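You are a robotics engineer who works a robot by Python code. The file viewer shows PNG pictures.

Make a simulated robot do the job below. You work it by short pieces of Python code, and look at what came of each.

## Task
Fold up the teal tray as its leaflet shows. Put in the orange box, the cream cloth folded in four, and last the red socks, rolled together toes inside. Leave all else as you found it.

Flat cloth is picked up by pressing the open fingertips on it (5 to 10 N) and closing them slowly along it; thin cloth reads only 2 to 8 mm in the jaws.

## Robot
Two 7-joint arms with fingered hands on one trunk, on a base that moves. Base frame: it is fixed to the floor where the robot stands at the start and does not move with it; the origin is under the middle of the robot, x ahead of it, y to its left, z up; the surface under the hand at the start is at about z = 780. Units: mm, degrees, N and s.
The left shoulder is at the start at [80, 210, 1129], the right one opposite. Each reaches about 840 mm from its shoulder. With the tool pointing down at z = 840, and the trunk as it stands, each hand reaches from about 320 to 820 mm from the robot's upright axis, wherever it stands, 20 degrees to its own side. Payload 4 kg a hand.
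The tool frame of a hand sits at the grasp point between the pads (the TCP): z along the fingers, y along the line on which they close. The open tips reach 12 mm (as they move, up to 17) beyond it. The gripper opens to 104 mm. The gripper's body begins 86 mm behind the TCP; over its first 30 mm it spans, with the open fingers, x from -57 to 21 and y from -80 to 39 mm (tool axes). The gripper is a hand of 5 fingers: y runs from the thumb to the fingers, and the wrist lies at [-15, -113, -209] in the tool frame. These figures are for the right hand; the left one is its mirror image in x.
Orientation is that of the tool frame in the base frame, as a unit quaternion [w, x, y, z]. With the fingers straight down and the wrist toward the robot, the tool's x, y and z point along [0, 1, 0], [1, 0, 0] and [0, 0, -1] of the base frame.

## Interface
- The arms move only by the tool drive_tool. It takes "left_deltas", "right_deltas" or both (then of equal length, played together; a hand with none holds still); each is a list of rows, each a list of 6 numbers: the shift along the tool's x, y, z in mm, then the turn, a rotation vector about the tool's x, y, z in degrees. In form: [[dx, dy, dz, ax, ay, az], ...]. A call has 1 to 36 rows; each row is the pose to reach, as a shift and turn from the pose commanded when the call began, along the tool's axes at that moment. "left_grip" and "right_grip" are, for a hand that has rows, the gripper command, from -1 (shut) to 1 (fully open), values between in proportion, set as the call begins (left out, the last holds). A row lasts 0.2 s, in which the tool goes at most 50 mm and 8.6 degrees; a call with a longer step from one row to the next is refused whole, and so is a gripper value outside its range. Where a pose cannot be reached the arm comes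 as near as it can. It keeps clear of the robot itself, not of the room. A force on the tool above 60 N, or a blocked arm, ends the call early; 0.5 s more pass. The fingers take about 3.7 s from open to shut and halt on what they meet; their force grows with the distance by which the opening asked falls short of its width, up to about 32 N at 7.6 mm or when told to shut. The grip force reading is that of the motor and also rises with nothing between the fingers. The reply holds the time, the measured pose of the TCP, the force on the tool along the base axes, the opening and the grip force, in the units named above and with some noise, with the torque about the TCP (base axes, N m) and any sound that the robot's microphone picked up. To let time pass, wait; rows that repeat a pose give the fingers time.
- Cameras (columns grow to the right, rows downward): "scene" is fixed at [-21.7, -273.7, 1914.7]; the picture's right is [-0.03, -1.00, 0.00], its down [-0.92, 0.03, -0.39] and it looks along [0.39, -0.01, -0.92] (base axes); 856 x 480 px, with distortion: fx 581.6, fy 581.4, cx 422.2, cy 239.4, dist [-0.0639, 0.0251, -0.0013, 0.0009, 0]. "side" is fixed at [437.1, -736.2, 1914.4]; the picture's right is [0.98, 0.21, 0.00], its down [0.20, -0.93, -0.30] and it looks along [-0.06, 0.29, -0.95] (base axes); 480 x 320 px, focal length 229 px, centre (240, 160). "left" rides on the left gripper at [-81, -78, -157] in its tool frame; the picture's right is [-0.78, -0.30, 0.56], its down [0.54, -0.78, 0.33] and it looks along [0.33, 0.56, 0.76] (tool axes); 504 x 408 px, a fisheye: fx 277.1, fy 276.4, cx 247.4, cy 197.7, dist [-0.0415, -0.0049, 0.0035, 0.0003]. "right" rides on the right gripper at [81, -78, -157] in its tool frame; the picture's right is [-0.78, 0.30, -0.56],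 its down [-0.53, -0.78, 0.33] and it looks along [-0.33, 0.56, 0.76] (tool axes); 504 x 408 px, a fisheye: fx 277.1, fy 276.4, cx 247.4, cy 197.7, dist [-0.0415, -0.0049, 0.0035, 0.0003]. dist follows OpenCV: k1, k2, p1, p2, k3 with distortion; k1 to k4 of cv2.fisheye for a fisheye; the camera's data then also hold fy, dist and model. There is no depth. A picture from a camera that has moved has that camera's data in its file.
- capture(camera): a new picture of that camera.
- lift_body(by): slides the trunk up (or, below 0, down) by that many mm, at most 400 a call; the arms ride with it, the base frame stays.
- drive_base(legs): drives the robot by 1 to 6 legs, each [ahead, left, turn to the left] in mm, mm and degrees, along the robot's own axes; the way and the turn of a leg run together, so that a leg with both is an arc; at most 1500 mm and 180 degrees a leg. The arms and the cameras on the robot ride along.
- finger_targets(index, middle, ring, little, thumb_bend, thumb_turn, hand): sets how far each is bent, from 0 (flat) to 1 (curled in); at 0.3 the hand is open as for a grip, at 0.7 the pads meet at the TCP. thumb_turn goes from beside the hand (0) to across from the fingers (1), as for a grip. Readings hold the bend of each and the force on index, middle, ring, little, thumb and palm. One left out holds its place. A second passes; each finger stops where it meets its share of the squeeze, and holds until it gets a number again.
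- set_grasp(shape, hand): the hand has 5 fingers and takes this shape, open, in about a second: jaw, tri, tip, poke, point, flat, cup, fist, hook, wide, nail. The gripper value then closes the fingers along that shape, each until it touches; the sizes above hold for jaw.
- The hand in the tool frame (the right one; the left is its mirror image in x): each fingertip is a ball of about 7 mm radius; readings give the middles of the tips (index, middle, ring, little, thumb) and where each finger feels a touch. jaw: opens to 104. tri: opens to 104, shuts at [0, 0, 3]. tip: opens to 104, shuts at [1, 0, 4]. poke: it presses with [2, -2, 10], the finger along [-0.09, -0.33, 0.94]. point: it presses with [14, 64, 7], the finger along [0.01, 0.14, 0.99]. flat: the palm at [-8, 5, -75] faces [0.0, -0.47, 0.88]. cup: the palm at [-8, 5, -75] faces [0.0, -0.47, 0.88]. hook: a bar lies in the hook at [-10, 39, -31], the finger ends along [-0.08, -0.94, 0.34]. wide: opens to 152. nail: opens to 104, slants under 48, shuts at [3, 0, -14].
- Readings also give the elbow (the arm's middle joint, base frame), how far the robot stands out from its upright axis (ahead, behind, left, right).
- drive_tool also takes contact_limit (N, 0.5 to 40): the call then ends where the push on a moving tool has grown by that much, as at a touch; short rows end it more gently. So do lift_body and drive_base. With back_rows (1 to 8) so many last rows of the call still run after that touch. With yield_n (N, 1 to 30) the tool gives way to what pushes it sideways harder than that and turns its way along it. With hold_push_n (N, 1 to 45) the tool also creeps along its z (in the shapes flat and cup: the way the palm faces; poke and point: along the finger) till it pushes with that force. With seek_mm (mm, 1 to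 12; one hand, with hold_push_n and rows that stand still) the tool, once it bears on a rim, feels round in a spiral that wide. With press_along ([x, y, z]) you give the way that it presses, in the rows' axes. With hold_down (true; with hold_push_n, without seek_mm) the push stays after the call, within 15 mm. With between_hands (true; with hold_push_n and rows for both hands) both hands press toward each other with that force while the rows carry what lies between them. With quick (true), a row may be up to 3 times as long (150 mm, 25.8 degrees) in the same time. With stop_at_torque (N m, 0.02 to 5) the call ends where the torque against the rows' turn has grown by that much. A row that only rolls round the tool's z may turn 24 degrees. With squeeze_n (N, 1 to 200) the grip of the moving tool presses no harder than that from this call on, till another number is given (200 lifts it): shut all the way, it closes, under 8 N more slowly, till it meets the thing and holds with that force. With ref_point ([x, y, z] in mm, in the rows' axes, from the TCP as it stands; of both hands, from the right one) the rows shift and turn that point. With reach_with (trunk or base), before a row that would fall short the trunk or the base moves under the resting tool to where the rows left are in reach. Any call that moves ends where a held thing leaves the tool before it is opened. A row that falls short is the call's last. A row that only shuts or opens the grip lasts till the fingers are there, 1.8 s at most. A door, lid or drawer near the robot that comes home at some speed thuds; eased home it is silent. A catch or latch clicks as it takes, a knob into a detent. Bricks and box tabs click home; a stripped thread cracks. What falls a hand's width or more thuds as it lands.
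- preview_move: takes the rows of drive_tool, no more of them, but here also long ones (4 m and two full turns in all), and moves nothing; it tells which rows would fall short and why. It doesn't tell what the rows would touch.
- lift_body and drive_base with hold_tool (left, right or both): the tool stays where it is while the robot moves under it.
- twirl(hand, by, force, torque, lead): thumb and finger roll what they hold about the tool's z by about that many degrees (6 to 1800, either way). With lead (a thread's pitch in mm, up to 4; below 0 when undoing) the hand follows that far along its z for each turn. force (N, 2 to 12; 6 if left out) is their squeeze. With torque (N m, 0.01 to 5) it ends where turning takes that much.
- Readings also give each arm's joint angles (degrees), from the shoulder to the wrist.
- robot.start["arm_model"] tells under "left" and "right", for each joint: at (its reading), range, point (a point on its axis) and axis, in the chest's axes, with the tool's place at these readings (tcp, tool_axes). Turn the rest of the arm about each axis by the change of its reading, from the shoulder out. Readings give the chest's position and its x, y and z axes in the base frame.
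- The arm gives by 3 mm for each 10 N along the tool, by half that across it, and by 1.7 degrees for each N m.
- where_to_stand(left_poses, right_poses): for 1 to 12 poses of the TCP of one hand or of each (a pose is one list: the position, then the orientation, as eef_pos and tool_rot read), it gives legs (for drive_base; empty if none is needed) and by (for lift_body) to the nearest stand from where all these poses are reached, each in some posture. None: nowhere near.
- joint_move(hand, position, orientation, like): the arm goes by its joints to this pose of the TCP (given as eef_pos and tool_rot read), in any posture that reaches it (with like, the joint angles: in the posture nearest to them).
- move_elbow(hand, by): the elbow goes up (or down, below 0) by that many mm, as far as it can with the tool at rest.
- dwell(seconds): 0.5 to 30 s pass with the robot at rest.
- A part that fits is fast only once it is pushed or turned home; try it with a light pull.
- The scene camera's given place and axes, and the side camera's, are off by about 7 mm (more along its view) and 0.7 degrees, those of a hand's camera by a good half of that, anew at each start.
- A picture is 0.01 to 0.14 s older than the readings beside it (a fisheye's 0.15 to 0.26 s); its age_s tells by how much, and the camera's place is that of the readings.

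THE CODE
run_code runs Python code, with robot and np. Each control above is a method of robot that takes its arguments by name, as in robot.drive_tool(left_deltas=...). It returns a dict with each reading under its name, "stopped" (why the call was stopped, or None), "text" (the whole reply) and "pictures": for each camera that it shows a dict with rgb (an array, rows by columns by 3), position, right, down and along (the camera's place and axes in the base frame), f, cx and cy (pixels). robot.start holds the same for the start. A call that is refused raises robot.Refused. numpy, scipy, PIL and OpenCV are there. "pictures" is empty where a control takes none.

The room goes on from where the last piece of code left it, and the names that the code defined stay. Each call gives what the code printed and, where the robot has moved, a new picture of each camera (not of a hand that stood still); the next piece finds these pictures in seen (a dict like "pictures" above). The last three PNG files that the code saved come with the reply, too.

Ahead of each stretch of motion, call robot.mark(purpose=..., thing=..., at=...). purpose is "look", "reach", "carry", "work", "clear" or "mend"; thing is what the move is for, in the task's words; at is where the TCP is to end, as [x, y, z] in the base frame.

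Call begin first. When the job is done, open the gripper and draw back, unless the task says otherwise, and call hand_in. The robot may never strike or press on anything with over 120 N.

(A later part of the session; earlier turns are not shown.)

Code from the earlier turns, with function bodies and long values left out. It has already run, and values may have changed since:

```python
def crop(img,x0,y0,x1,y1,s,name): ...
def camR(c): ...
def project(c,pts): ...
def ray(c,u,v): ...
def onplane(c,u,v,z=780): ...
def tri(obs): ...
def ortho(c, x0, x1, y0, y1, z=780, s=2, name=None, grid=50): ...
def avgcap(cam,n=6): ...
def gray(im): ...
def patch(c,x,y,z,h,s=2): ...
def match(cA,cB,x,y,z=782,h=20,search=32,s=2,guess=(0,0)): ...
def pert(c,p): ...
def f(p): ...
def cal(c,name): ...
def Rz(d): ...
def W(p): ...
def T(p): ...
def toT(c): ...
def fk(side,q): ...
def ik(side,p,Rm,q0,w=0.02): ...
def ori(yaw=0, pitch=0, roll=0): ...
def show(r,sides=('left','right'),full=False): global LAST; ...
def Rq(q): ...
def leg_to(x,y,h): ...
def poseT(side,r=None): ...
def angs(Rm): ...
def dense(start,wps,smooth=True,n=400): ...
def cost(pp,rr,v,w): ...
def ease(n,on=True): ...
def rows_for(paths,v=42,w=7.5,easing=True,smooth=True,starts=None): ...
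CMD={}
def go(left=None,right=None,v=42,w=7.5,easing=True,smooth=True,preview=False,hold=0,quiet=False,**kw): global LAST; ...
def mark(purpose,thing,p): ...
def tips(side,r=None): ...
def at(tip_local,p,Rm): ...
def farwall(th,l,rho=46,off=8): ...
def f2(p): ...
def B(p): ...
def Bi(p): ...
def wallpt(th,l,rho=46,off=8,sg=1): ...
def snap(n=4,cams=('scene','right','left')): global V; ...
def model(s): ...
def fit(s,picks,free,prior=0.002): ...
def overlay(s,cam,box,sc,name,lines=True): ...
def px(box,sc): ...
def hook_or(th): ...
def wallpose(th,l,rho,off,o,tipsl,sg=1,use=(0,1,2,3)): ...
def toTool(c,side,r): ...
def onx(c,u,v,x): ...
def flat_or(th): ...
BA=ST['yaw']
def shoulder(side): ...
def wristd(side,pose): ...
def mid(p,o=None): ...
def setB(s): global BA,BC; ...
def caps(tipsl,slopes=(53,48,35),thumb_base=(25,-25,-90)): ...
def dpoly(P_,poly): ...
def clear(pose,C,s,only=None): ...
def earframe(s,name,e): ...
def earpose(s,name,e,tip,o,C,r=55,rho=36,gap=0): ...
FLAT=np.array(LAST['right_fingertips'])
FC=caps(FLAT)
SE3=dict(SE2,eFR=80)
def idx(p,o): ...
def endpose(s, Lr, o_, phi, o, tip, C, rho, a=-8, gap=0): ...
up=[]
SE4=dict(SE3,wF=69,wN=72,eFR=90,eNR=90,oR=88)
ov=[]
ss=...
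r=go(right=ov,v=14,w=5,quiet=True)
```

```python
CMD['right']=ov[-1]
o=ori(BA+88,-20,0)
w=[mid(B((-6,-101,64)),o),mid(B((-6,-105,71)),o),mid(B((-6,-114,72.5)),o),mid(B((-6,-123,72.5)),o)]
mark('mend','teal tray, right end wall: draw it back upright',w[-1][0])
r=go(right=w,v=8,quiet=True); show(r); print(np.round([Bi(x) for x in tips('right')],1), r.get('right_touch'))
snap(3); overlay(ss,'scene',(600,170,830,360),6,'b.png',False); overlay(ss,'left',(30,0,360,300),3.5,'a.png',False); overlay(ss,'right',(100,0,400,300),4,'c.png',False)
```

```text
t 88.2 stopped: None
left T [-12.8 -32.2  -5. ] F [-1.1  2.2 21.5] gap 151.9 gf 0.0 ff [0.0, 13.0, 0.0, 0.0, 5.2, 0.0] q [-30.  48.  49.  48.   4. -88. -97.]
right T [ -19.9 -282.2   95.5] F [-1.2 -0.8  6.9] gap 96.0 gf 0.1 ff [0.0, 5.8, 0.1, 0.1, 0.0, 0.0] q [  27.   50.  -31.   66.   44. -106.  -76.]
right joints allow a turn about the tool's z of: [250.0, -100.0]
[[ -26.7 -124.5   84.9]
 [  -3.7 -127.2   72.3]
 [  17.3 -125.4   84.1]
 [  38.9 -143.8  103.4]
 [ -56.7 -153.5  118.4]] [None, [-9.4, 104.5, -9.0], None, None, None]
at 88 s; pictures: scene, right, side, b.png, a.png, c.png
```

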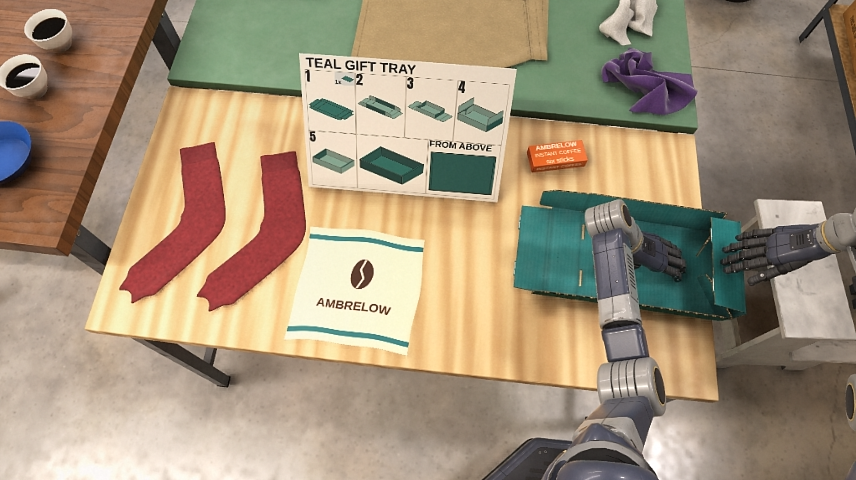

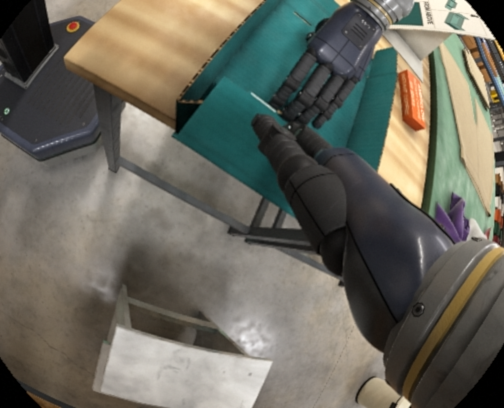

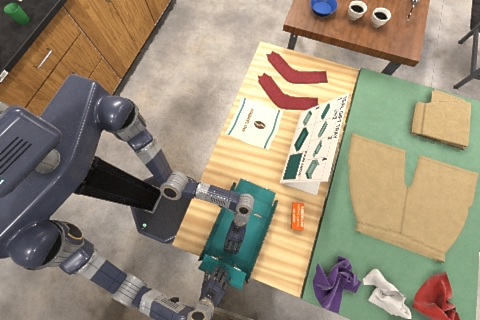

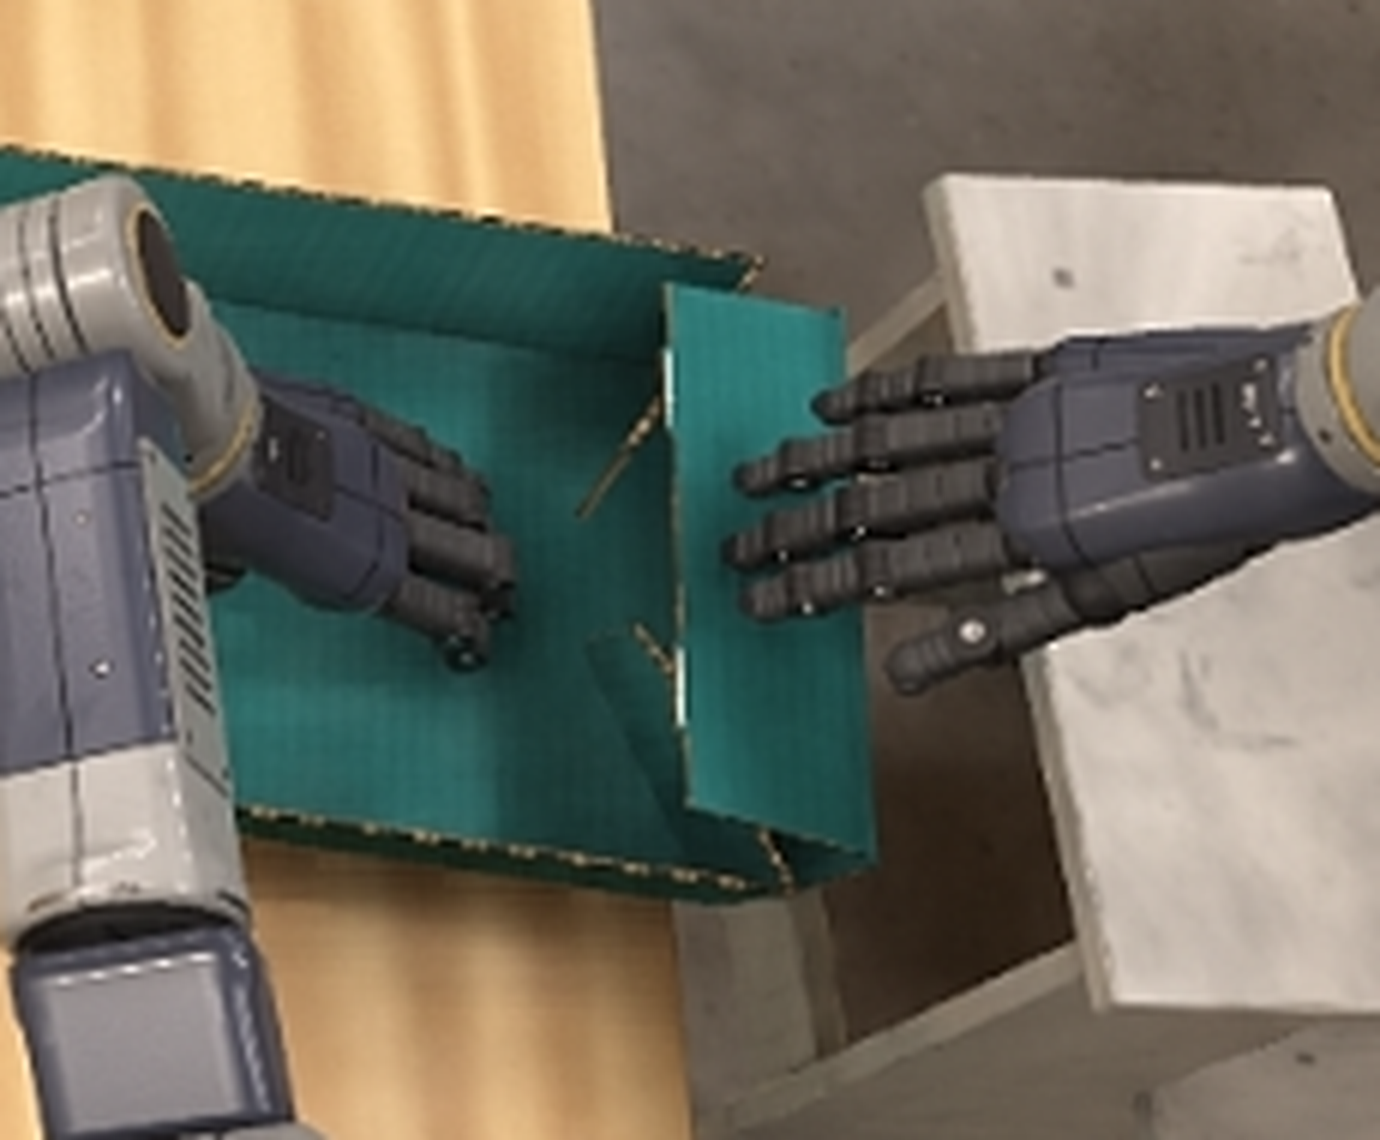

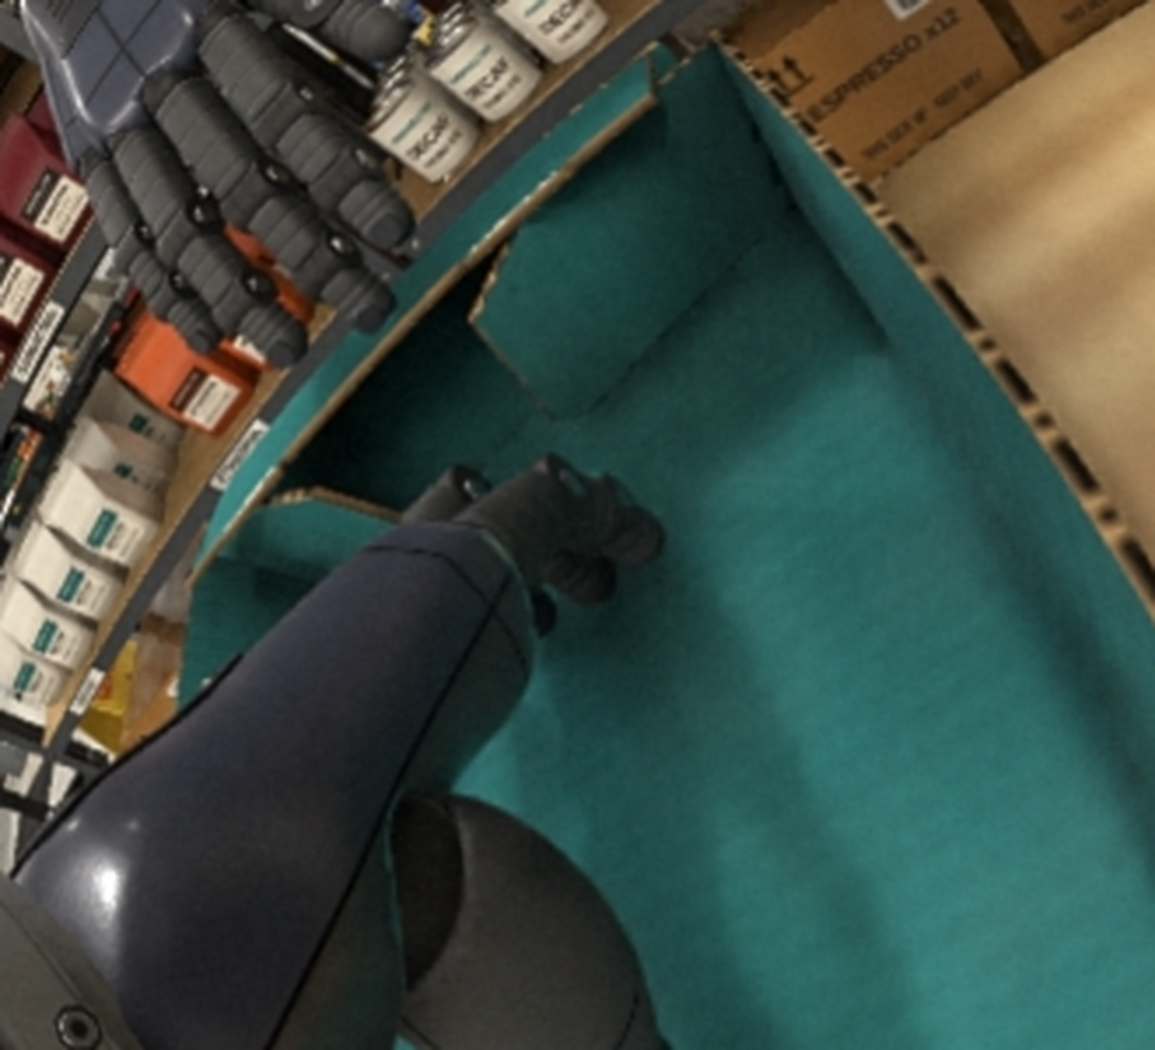

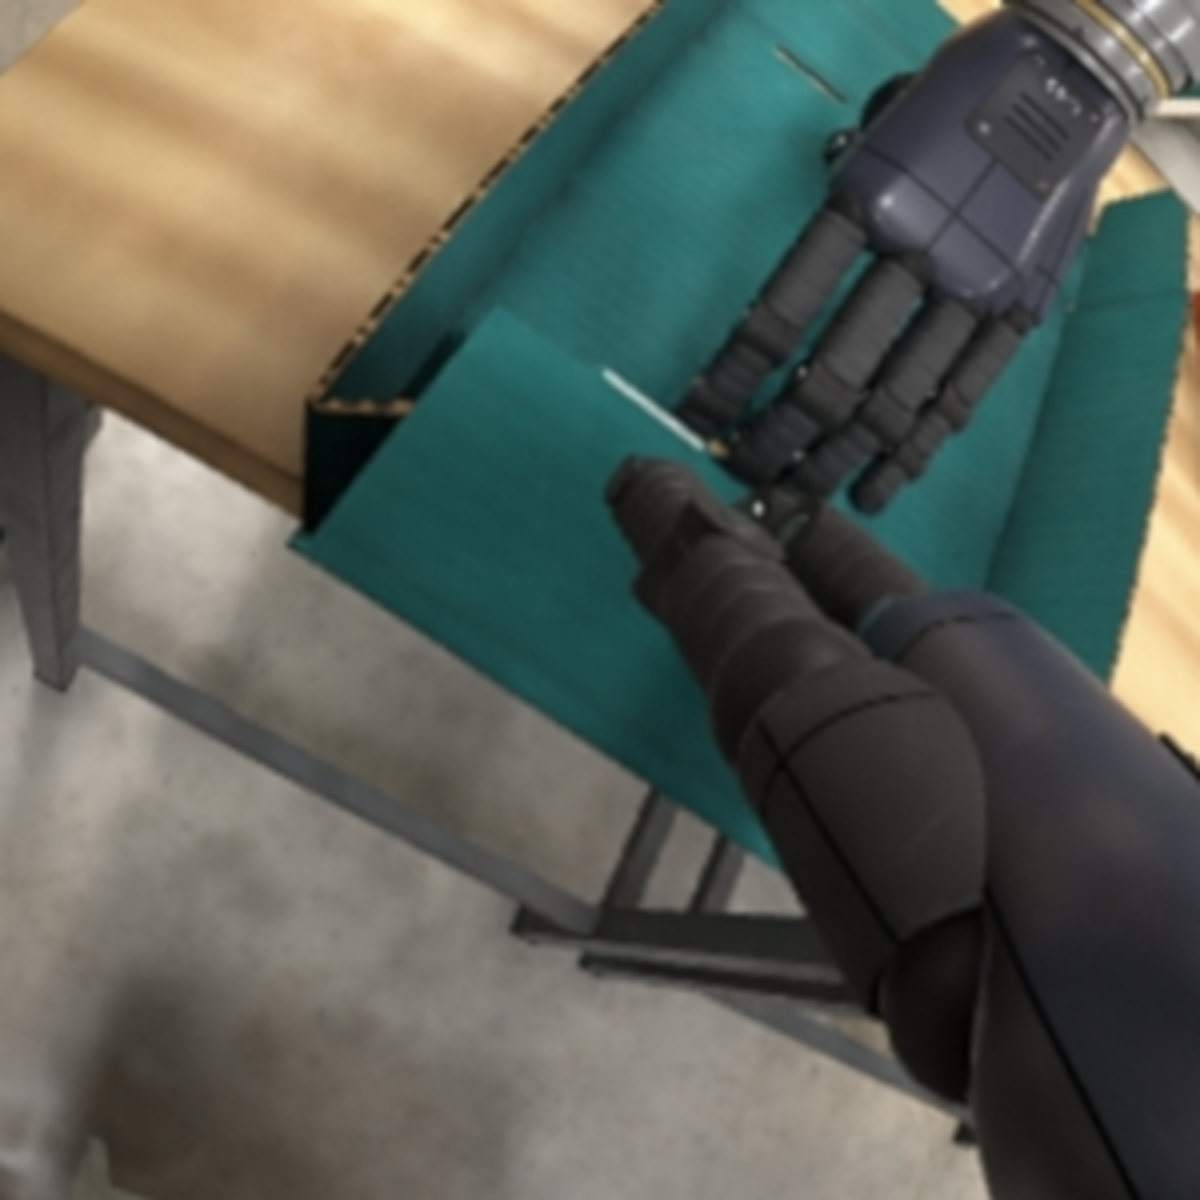

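```python
s_=px((600,170),6); l_=px((30,0),3.5); r_=px((100,0),4)
picks=[('scene','iFR',s_(667,283)),('scene','iNR',s_(688,803)),('scene','oFR',s_(843,308)),('scene','oNR',s_(877,862)),('scene','wFR',s_(762,258)),('scene','wNR',s_(790,892)),('scene','eNR2',s_(587,645)),('scene','eNR3',s_(640,627)),('scene','eFR2',s_(578,520)),
('left','iNR',l_(657,97)),('left','iFR',l_(192,578)),('left','eNR3',l_(472,318)),('left','eNR2',l_(548,415)),('left','wNR',l_(719,40)),('left','eFR3',l_(317,490)),
('right','iNR',r_(499,308)),('right','oNR',r_(291,543)),('right','wNR',r_(313,405))]
S5=fit(dict(SE4,oR=65,tR=57,iR=57,eFR=125,eNR=125,wF=80,wN=80),picks,['wF','wN','eFR','eNR','oR','tR','iR'])
pts,_=model(S5); print({k:np.round(Bi(pts[k]),1) for k in('oNR','tNR','iNR','eNR4','eFR4')})
w=[mid(B((-6,-127,82)),ori(BA+87,-8,0)),mid(B((-6,-132,90)),ori(BA+86,4,0)),mid(B((-6,-137,94)),ori(BA+85,14,0))]
print([round(wristd('right',x)) for x in w])
r=go(right=w,v=10,w=5,hold=2,quiet=True); show(r); print(np.round([Bi(x) for x in tips('right')],1), r.get('right_touch'),r['right_fingertips'][1])
snap(3); overlay(ss,'scene',(600,170,830,360),6,'b.png',False); overlay(ss,'left',(30,0,360,300),3.5,'a.png',False); overlay(ss,'right',(100,0,400,300),4,'c.png',False)
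```

```text
{'wF': 77.1, 'wN': 77.1, 'eFR': 123.4, 'eNR': 121.0, 'oR': 66.8, 'tR': 103.9, 'iR': 0.5} res [0.6 0.8 0.2 1.1 1.1 1.8 1.5 0.7 0.8 0.7 0.4 1.2 3.2 3.4 0.5 1.3 1.7 2.7]
{'oNR': array([-102.5, -172.8,   58.8]), 'tNR': array([ -98.5, -166.3,   59.8]), 'iNR': array([ -95.5, -106.1,   69.1]), 'eNR4': array([ -53. , -107.4,   68.5]), 'eFR4': array([  54.7, -104.8,   68.2])}
[496, 512, 530]
t 90.9 stopped: None
left T [-13.3 -32.2  -4.9] F [-3.3  3.  23.3] gap 151.8 gf 0.0 ff [0.0, 14.4, 0.0, 0.1, 5.2, 0.0] q [-31.  48.  49.  48.   4. -88. -97.]
right T [ -26.1 -289.3   53.4] F [-0.1  0.7  2.5] gap 96.0 gf 0.1 ff [0.1, 1.3, 0.1, 0.1, 0.0, 0.0] q [  33.   44.  -17.   51.   63. -101.  -95.]
right joints allow a turn about the tool's z of: [270.0, -80.0]
[[ -27.8 -143.3   97.9]
 [  -5.2 -135.5   95.5]
 [  16.1 -146.3   97.5]
 [  36.  -173.5  104.1]
 [ -60.6 -183.9  110. ]] [None, [-10.2, 108.4, -15.3], None, None, None] [-10.7, 105.6, -20.1]
at 91 s; pictures: scene, right, side, b.png, a.png, c.png
```

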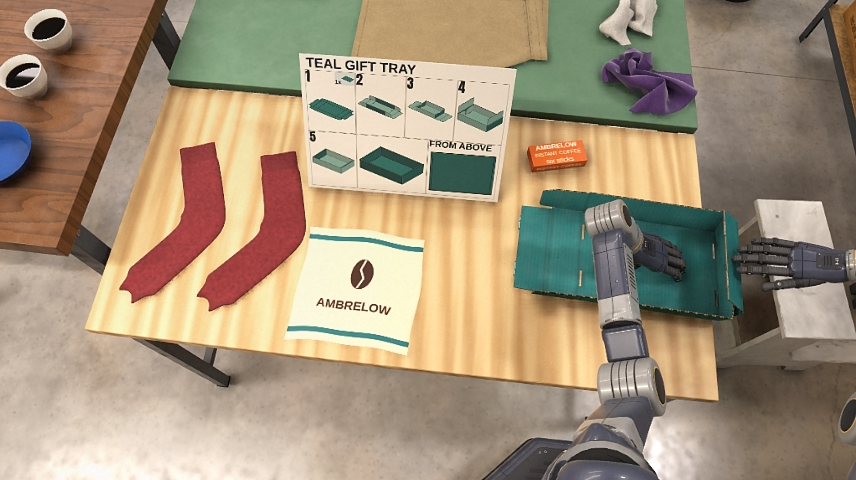

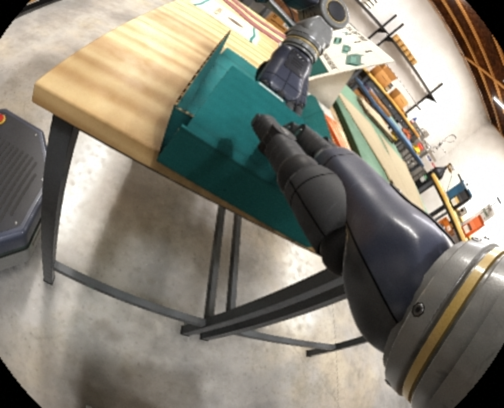

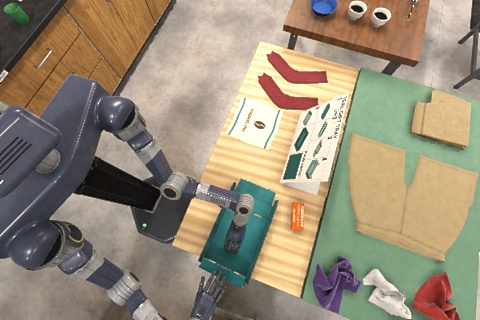

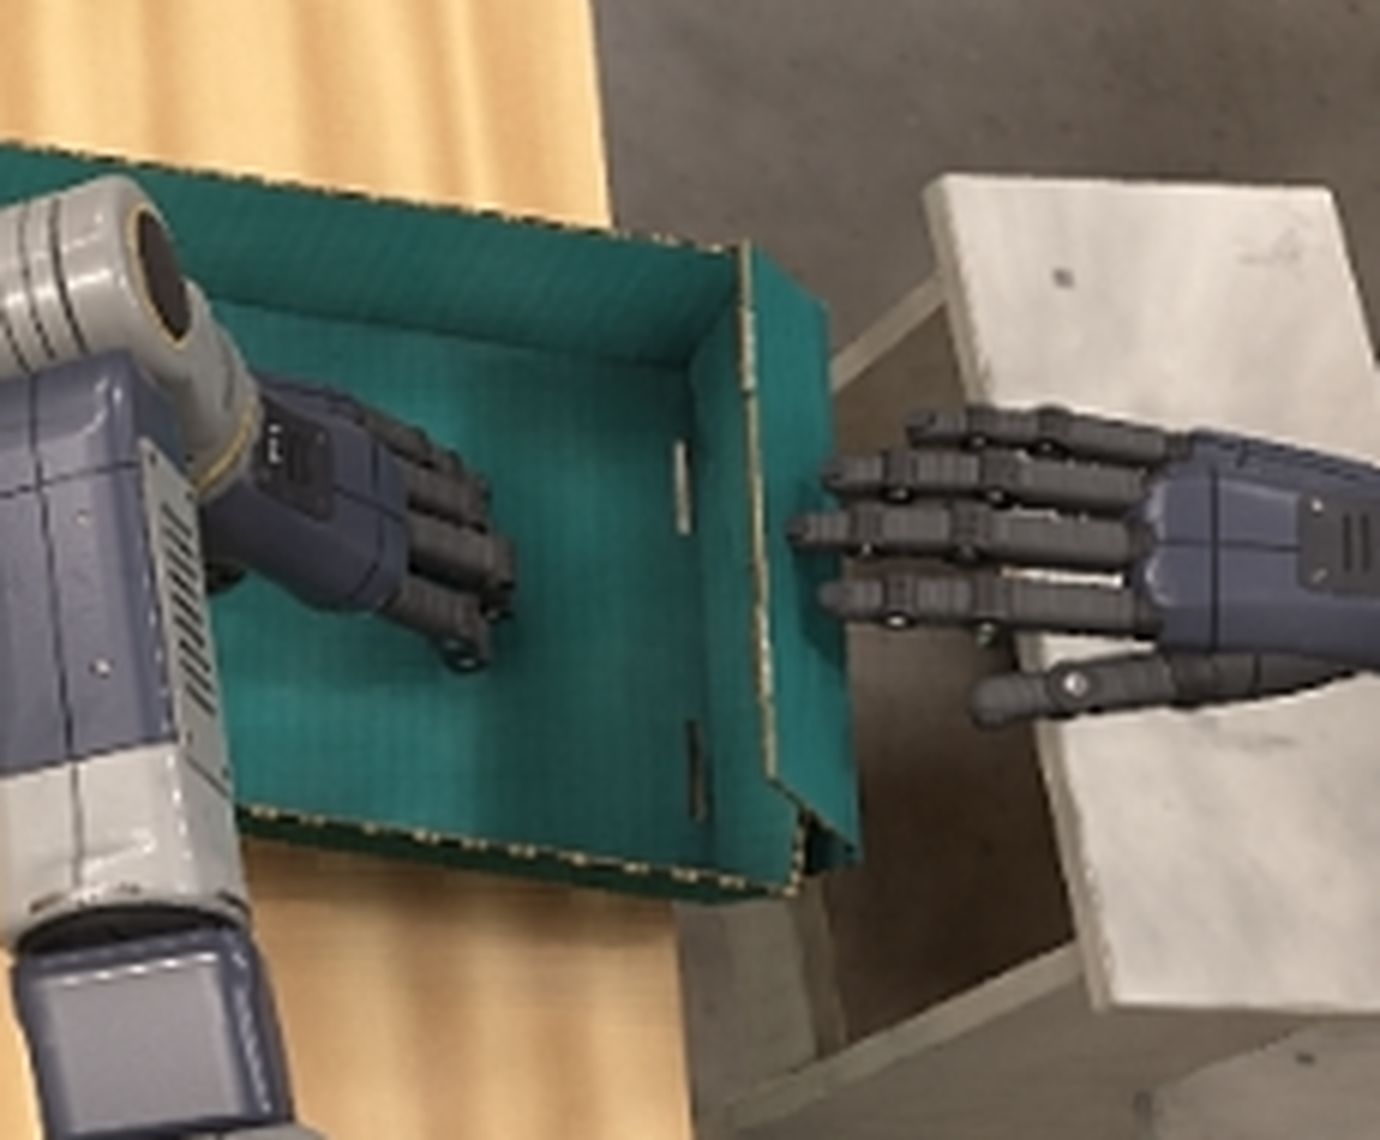

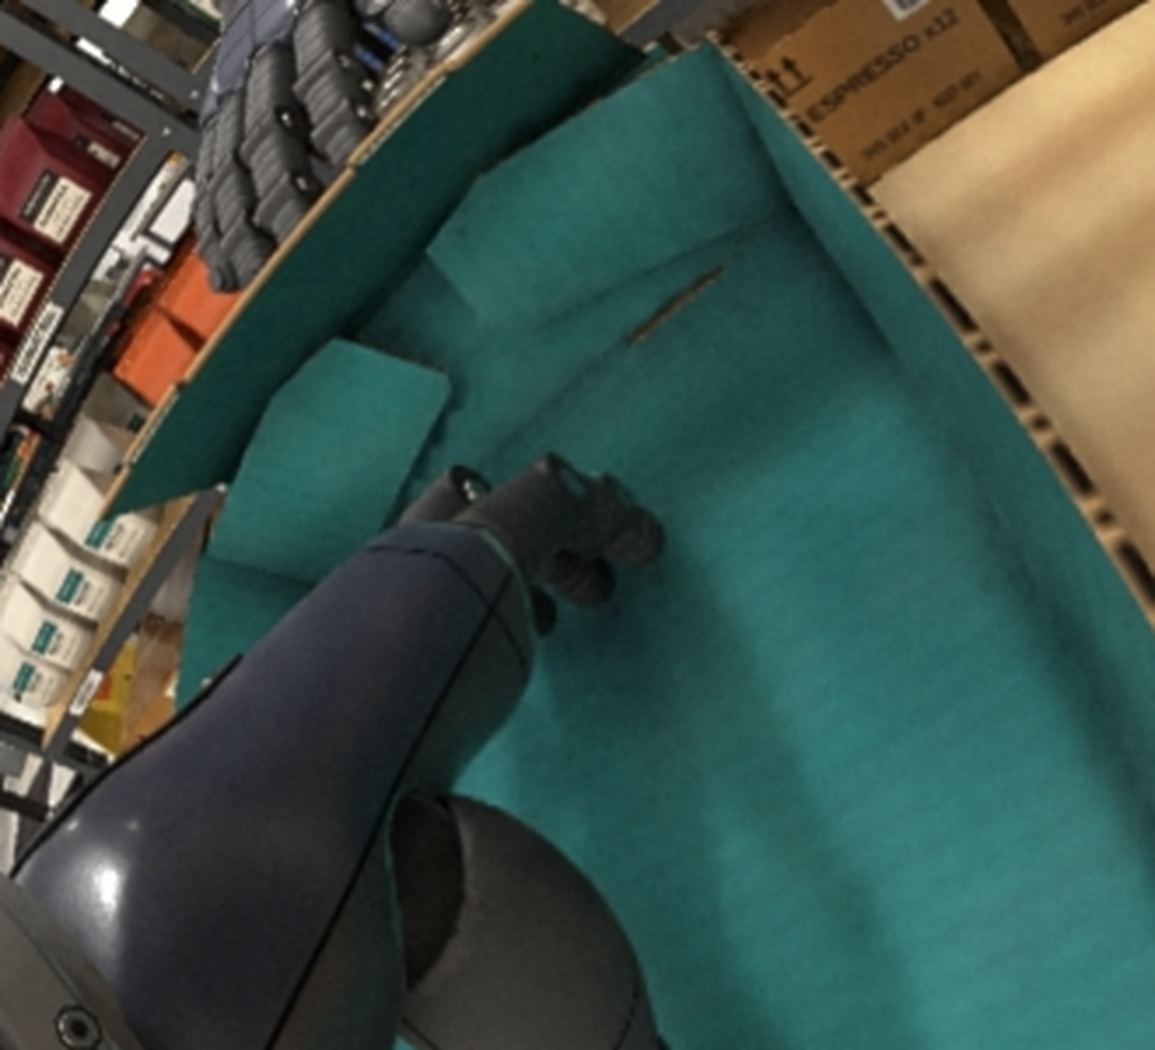

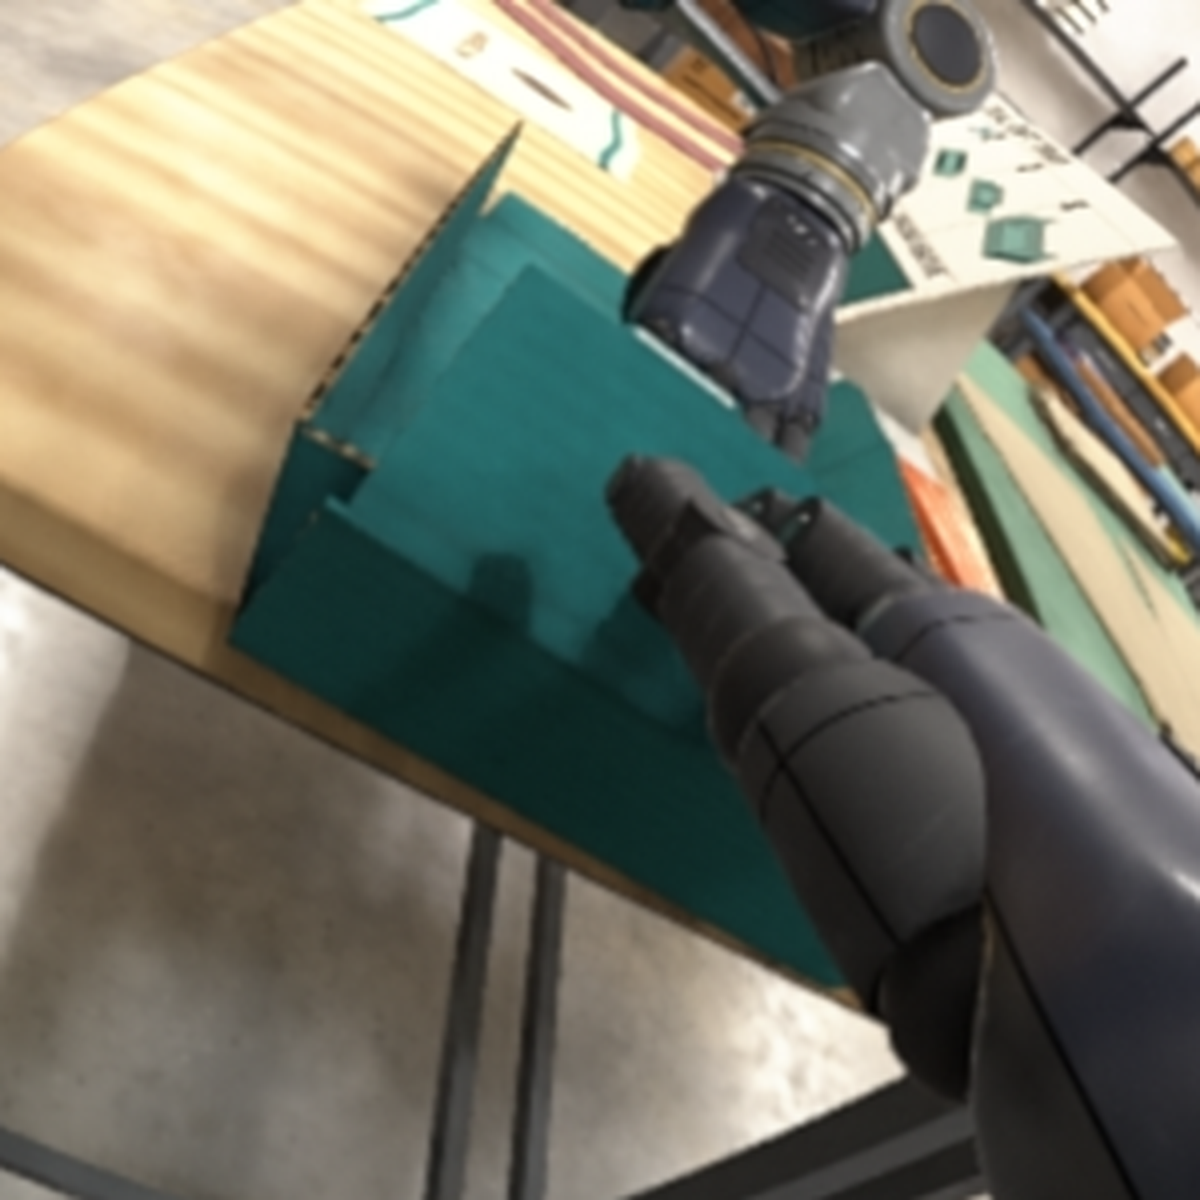

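```python
o=ori(BA+85,14,0)
w=[mid(B((-6,-123,93)),o),mid(B((-6,-113,88.5)),o),mid(B((-6,-107,77)),ori(BA+85,11,0)),mid(B((-6,-105,66)),ori(BA+85,8,0))]
mark('work','teal tray, right inner wall',w[-1][0])
r=go(right=w,v=9,w=5,quiet=True); show(r); print(np.round([Bi(x) for x in tips('right')],1), r.get('right_touch'),r['right_fingertips'][1])
snap(3); overlay(ss,'scene',(600,170,830,360),6,'b.png',False); overlay(ss,'left',(30,0,360,300),3.5,'a.png',False); overlay(ss,'right',(100,0,400,300),4,'c.png',False)
```

```text
t 92.6 stopped: None
left T [-13.2 -32.6  -5.2] F [-2.9  2.7 21.1] gap 151.9 gf 0.1 ff [0.1, 13.1, 0.0, 0.0, 5.9, 0.0] q [-30.  48.  49.  48.   4. -88. -97.]
right T [ -24.5 -262.7   39.2] F [ 0.1 -3.4  7.5] gap 96.0 gf 0.1 ff [0.3, 6.5, 0.1, 0.0, 0.0, 0.1] q [ 31.  42. -21.  55.  61. -97. -90.]
right joints allow a turn about the tool's z of: [260.0, -80.0]
[[ -27.2 -113.    76.3]
 [  -5.7 -102.    76.5]
 [  16.5 -115.4   76.6]
 [  36.6 -142.7   84.5]
 [ -60.  -152.4   91.8]] [[12.3, 96.8, -18.5], [-9.5, 109.9, -18.8], None, None, None] [-9.3, 109.5, -22.9]
at 93 s; pictures: scene, right, side, b.png, a.png, c.png
```

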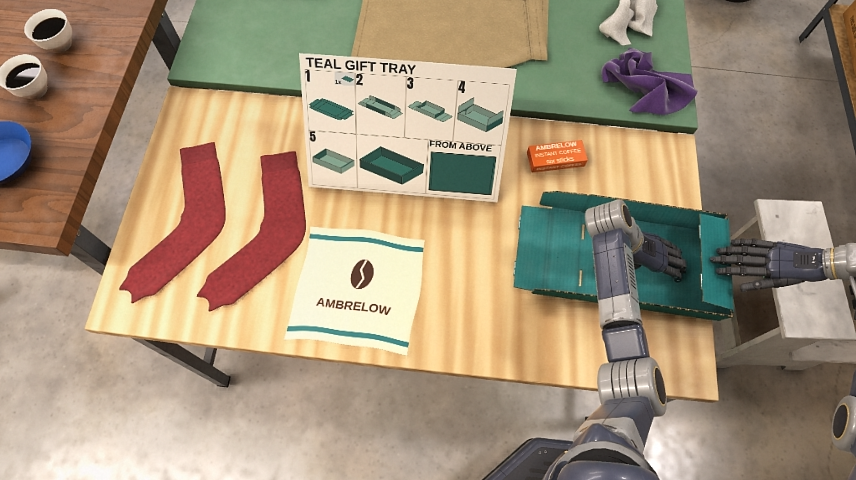

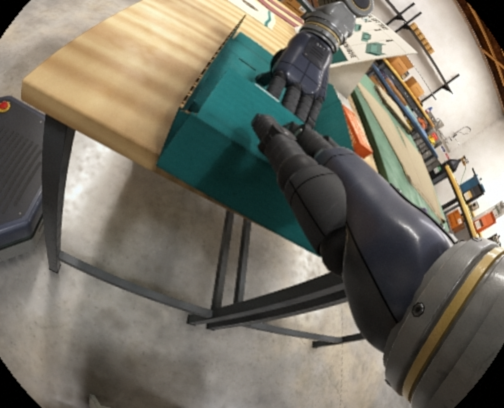

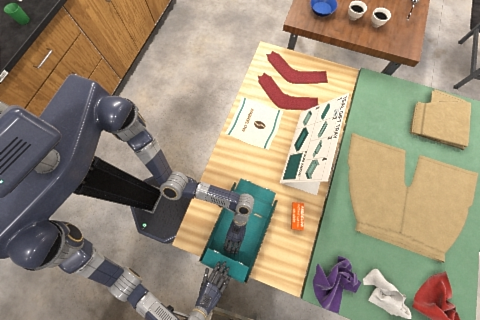

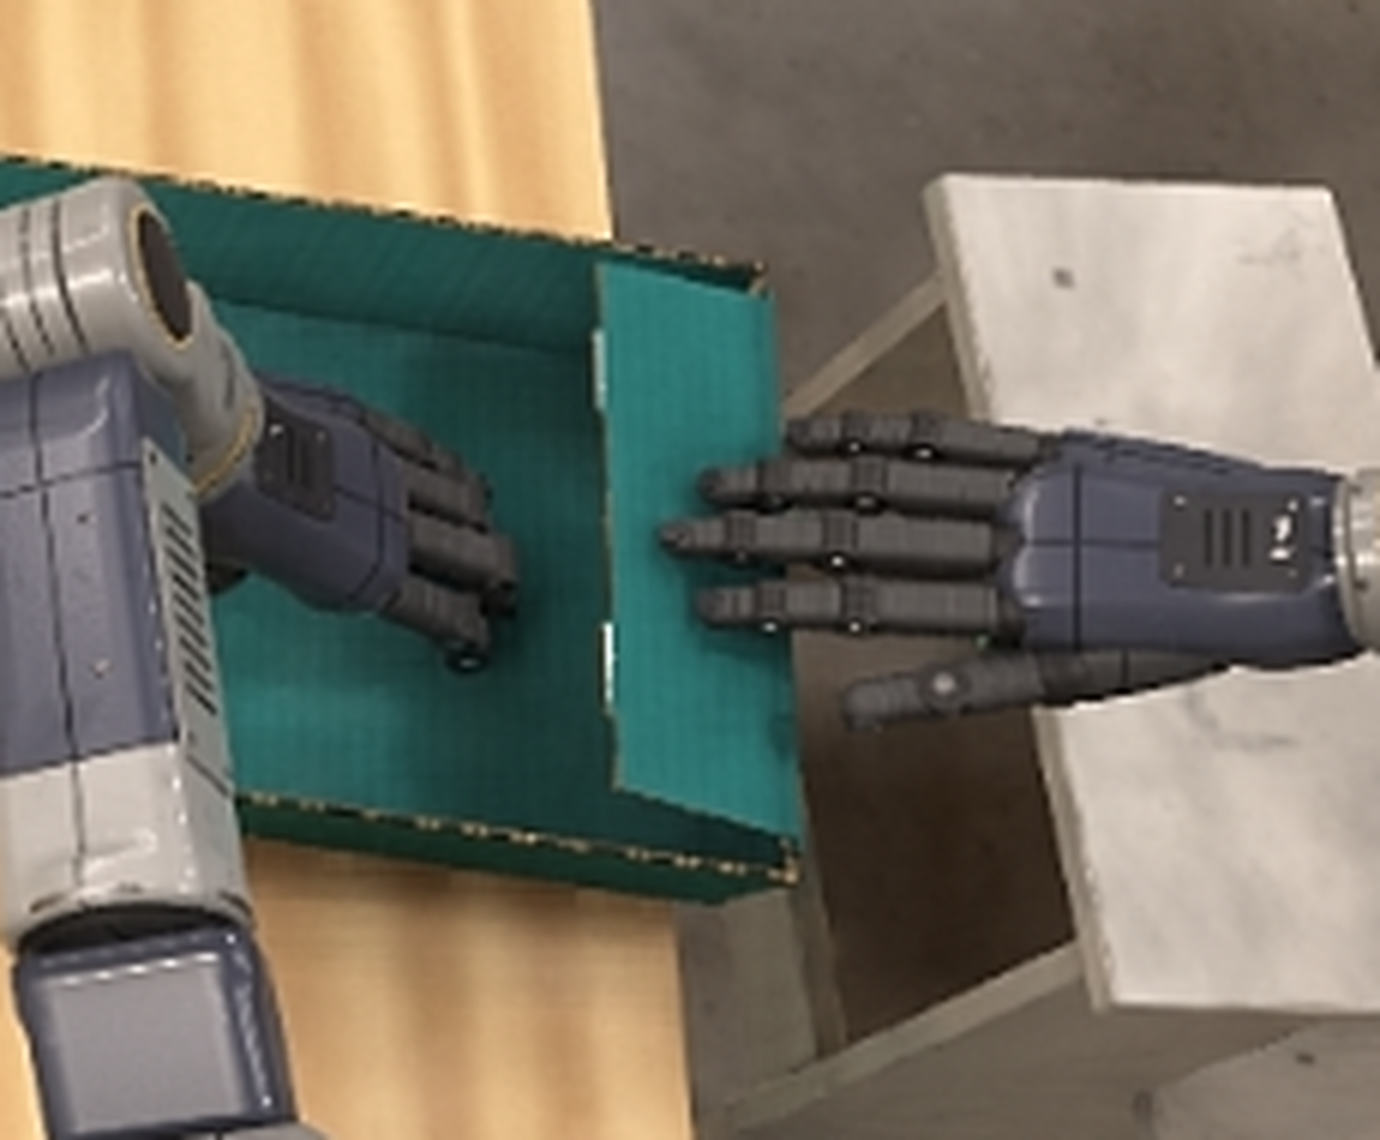

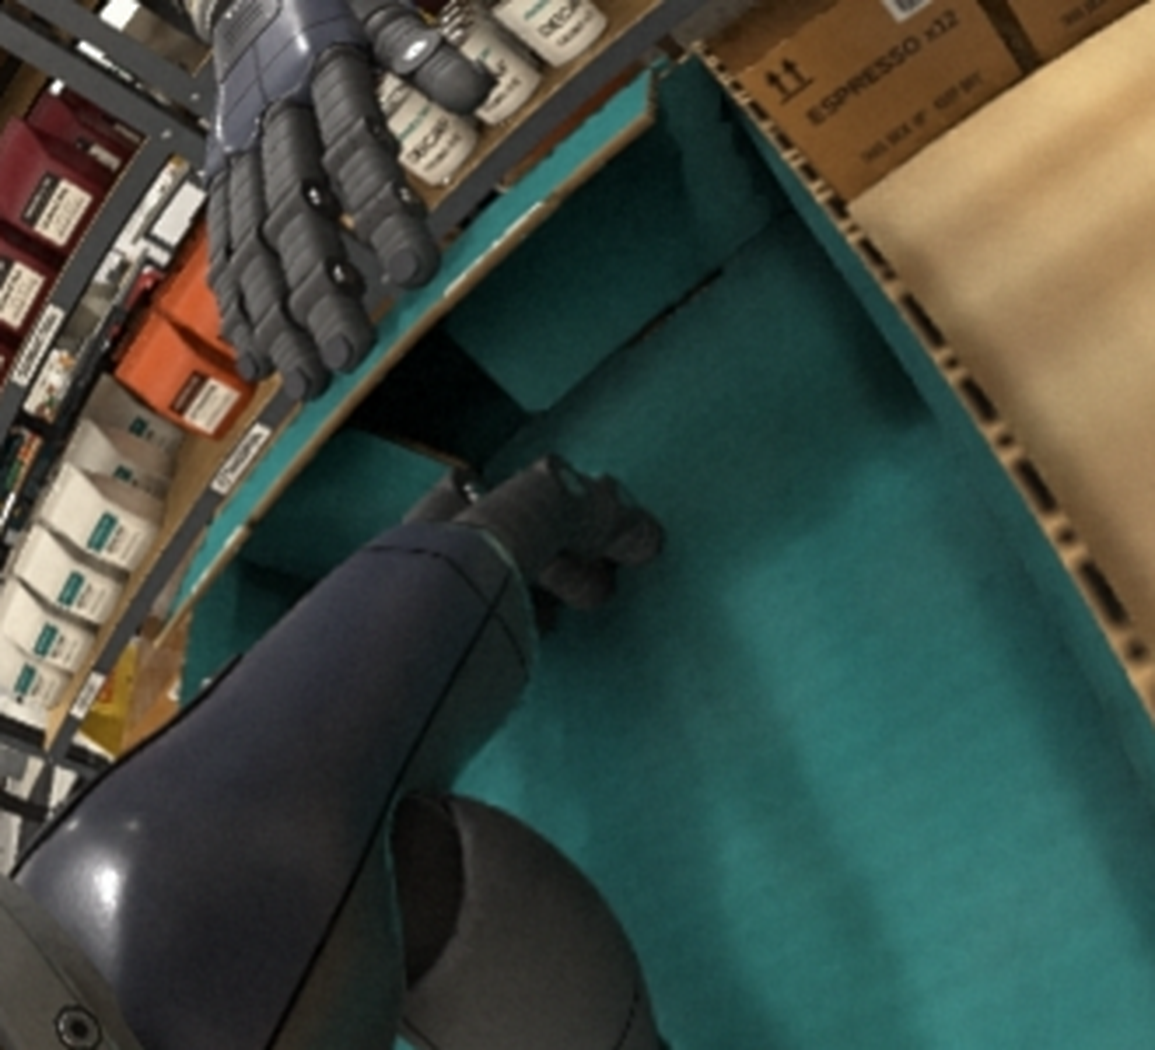

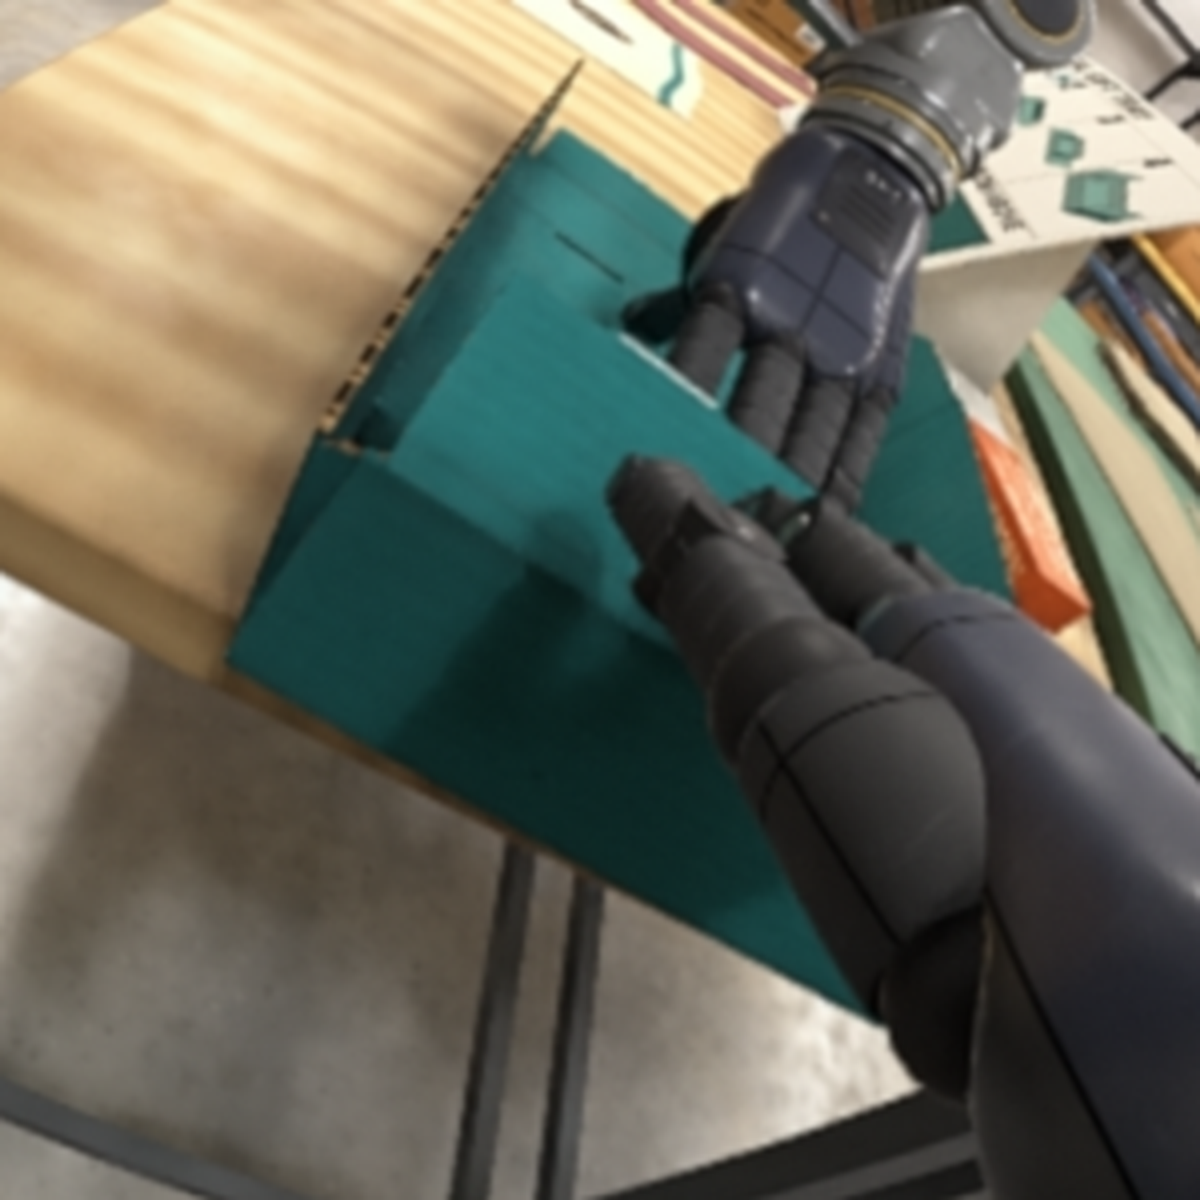

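```python
picks=[('scene','iFR',s_(597,263)),('scene','iNR',s_(617,786)),('scene','oFR',s_(772,290)),('scene','oNR',s_(801,840)),('scene','wFR',s_(765,266)),('scene','wNR',s_(797,880)),
('left','iNR',l_(653,117)),('left','iFR',l_(160,640)),('left','eNR2',l_(530,412)),('left','wNR',l_(703,47)),('left','eFR2',l_(463,465)),('left','oNR',l_(665,62)),
('right','iNR',r_(511,276)),('right','oNR',r_(366,456)),('right','wNR',r_(321,432)),('right','bNR',r_(228,660))]
S5=fit(dict(S5,oR=90,tR=83,iR=0,eFR=108,eNR=108,wF=80,wN=80),picks,['wF','wN','eFR','eNR','oR','tR'])
pts,_=model(S5); print({k:np.round(Bi(pts[k]),1) for k in('oNR','tNR','iNR','eNR4','eFR4','eNR5','eFR5')})
overlay(S5,'left',(30,0,360,300),3.5,'a.png'); overlay(S5,'right',(150,60,250,180),10,'c.png')
```

```text
{'wF': 78.2, 'wN': 80.7, 'eFR': 110.5, 'eNR': 108.8, 'oR': 91.6, 'tR': 78.7} res [0.8 0.6 0.4 2.2 0.5 0.6 1.5 0.4 1.6 3.1 0.1 3.  0.8 2.8 1.8 2.3]
{'oNR': array([-102.5, -145.7,   63.9]), 'tNR': array([ -98.5, -139.3,   65. ]), 'iNR': array([-95.5, -79.2,  75.3]), 'eNR4': array([ -42.3, -121.5,   66.4]), 'eFR4': array([  46.1, -119.4,   68.8]), 'eNR5': array([-111.3, -145. ,   59.7]), 'eFR5': array([ 113.9, -145. ,   59.2])}
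at 93 s; pictures: a.png, c.png
```

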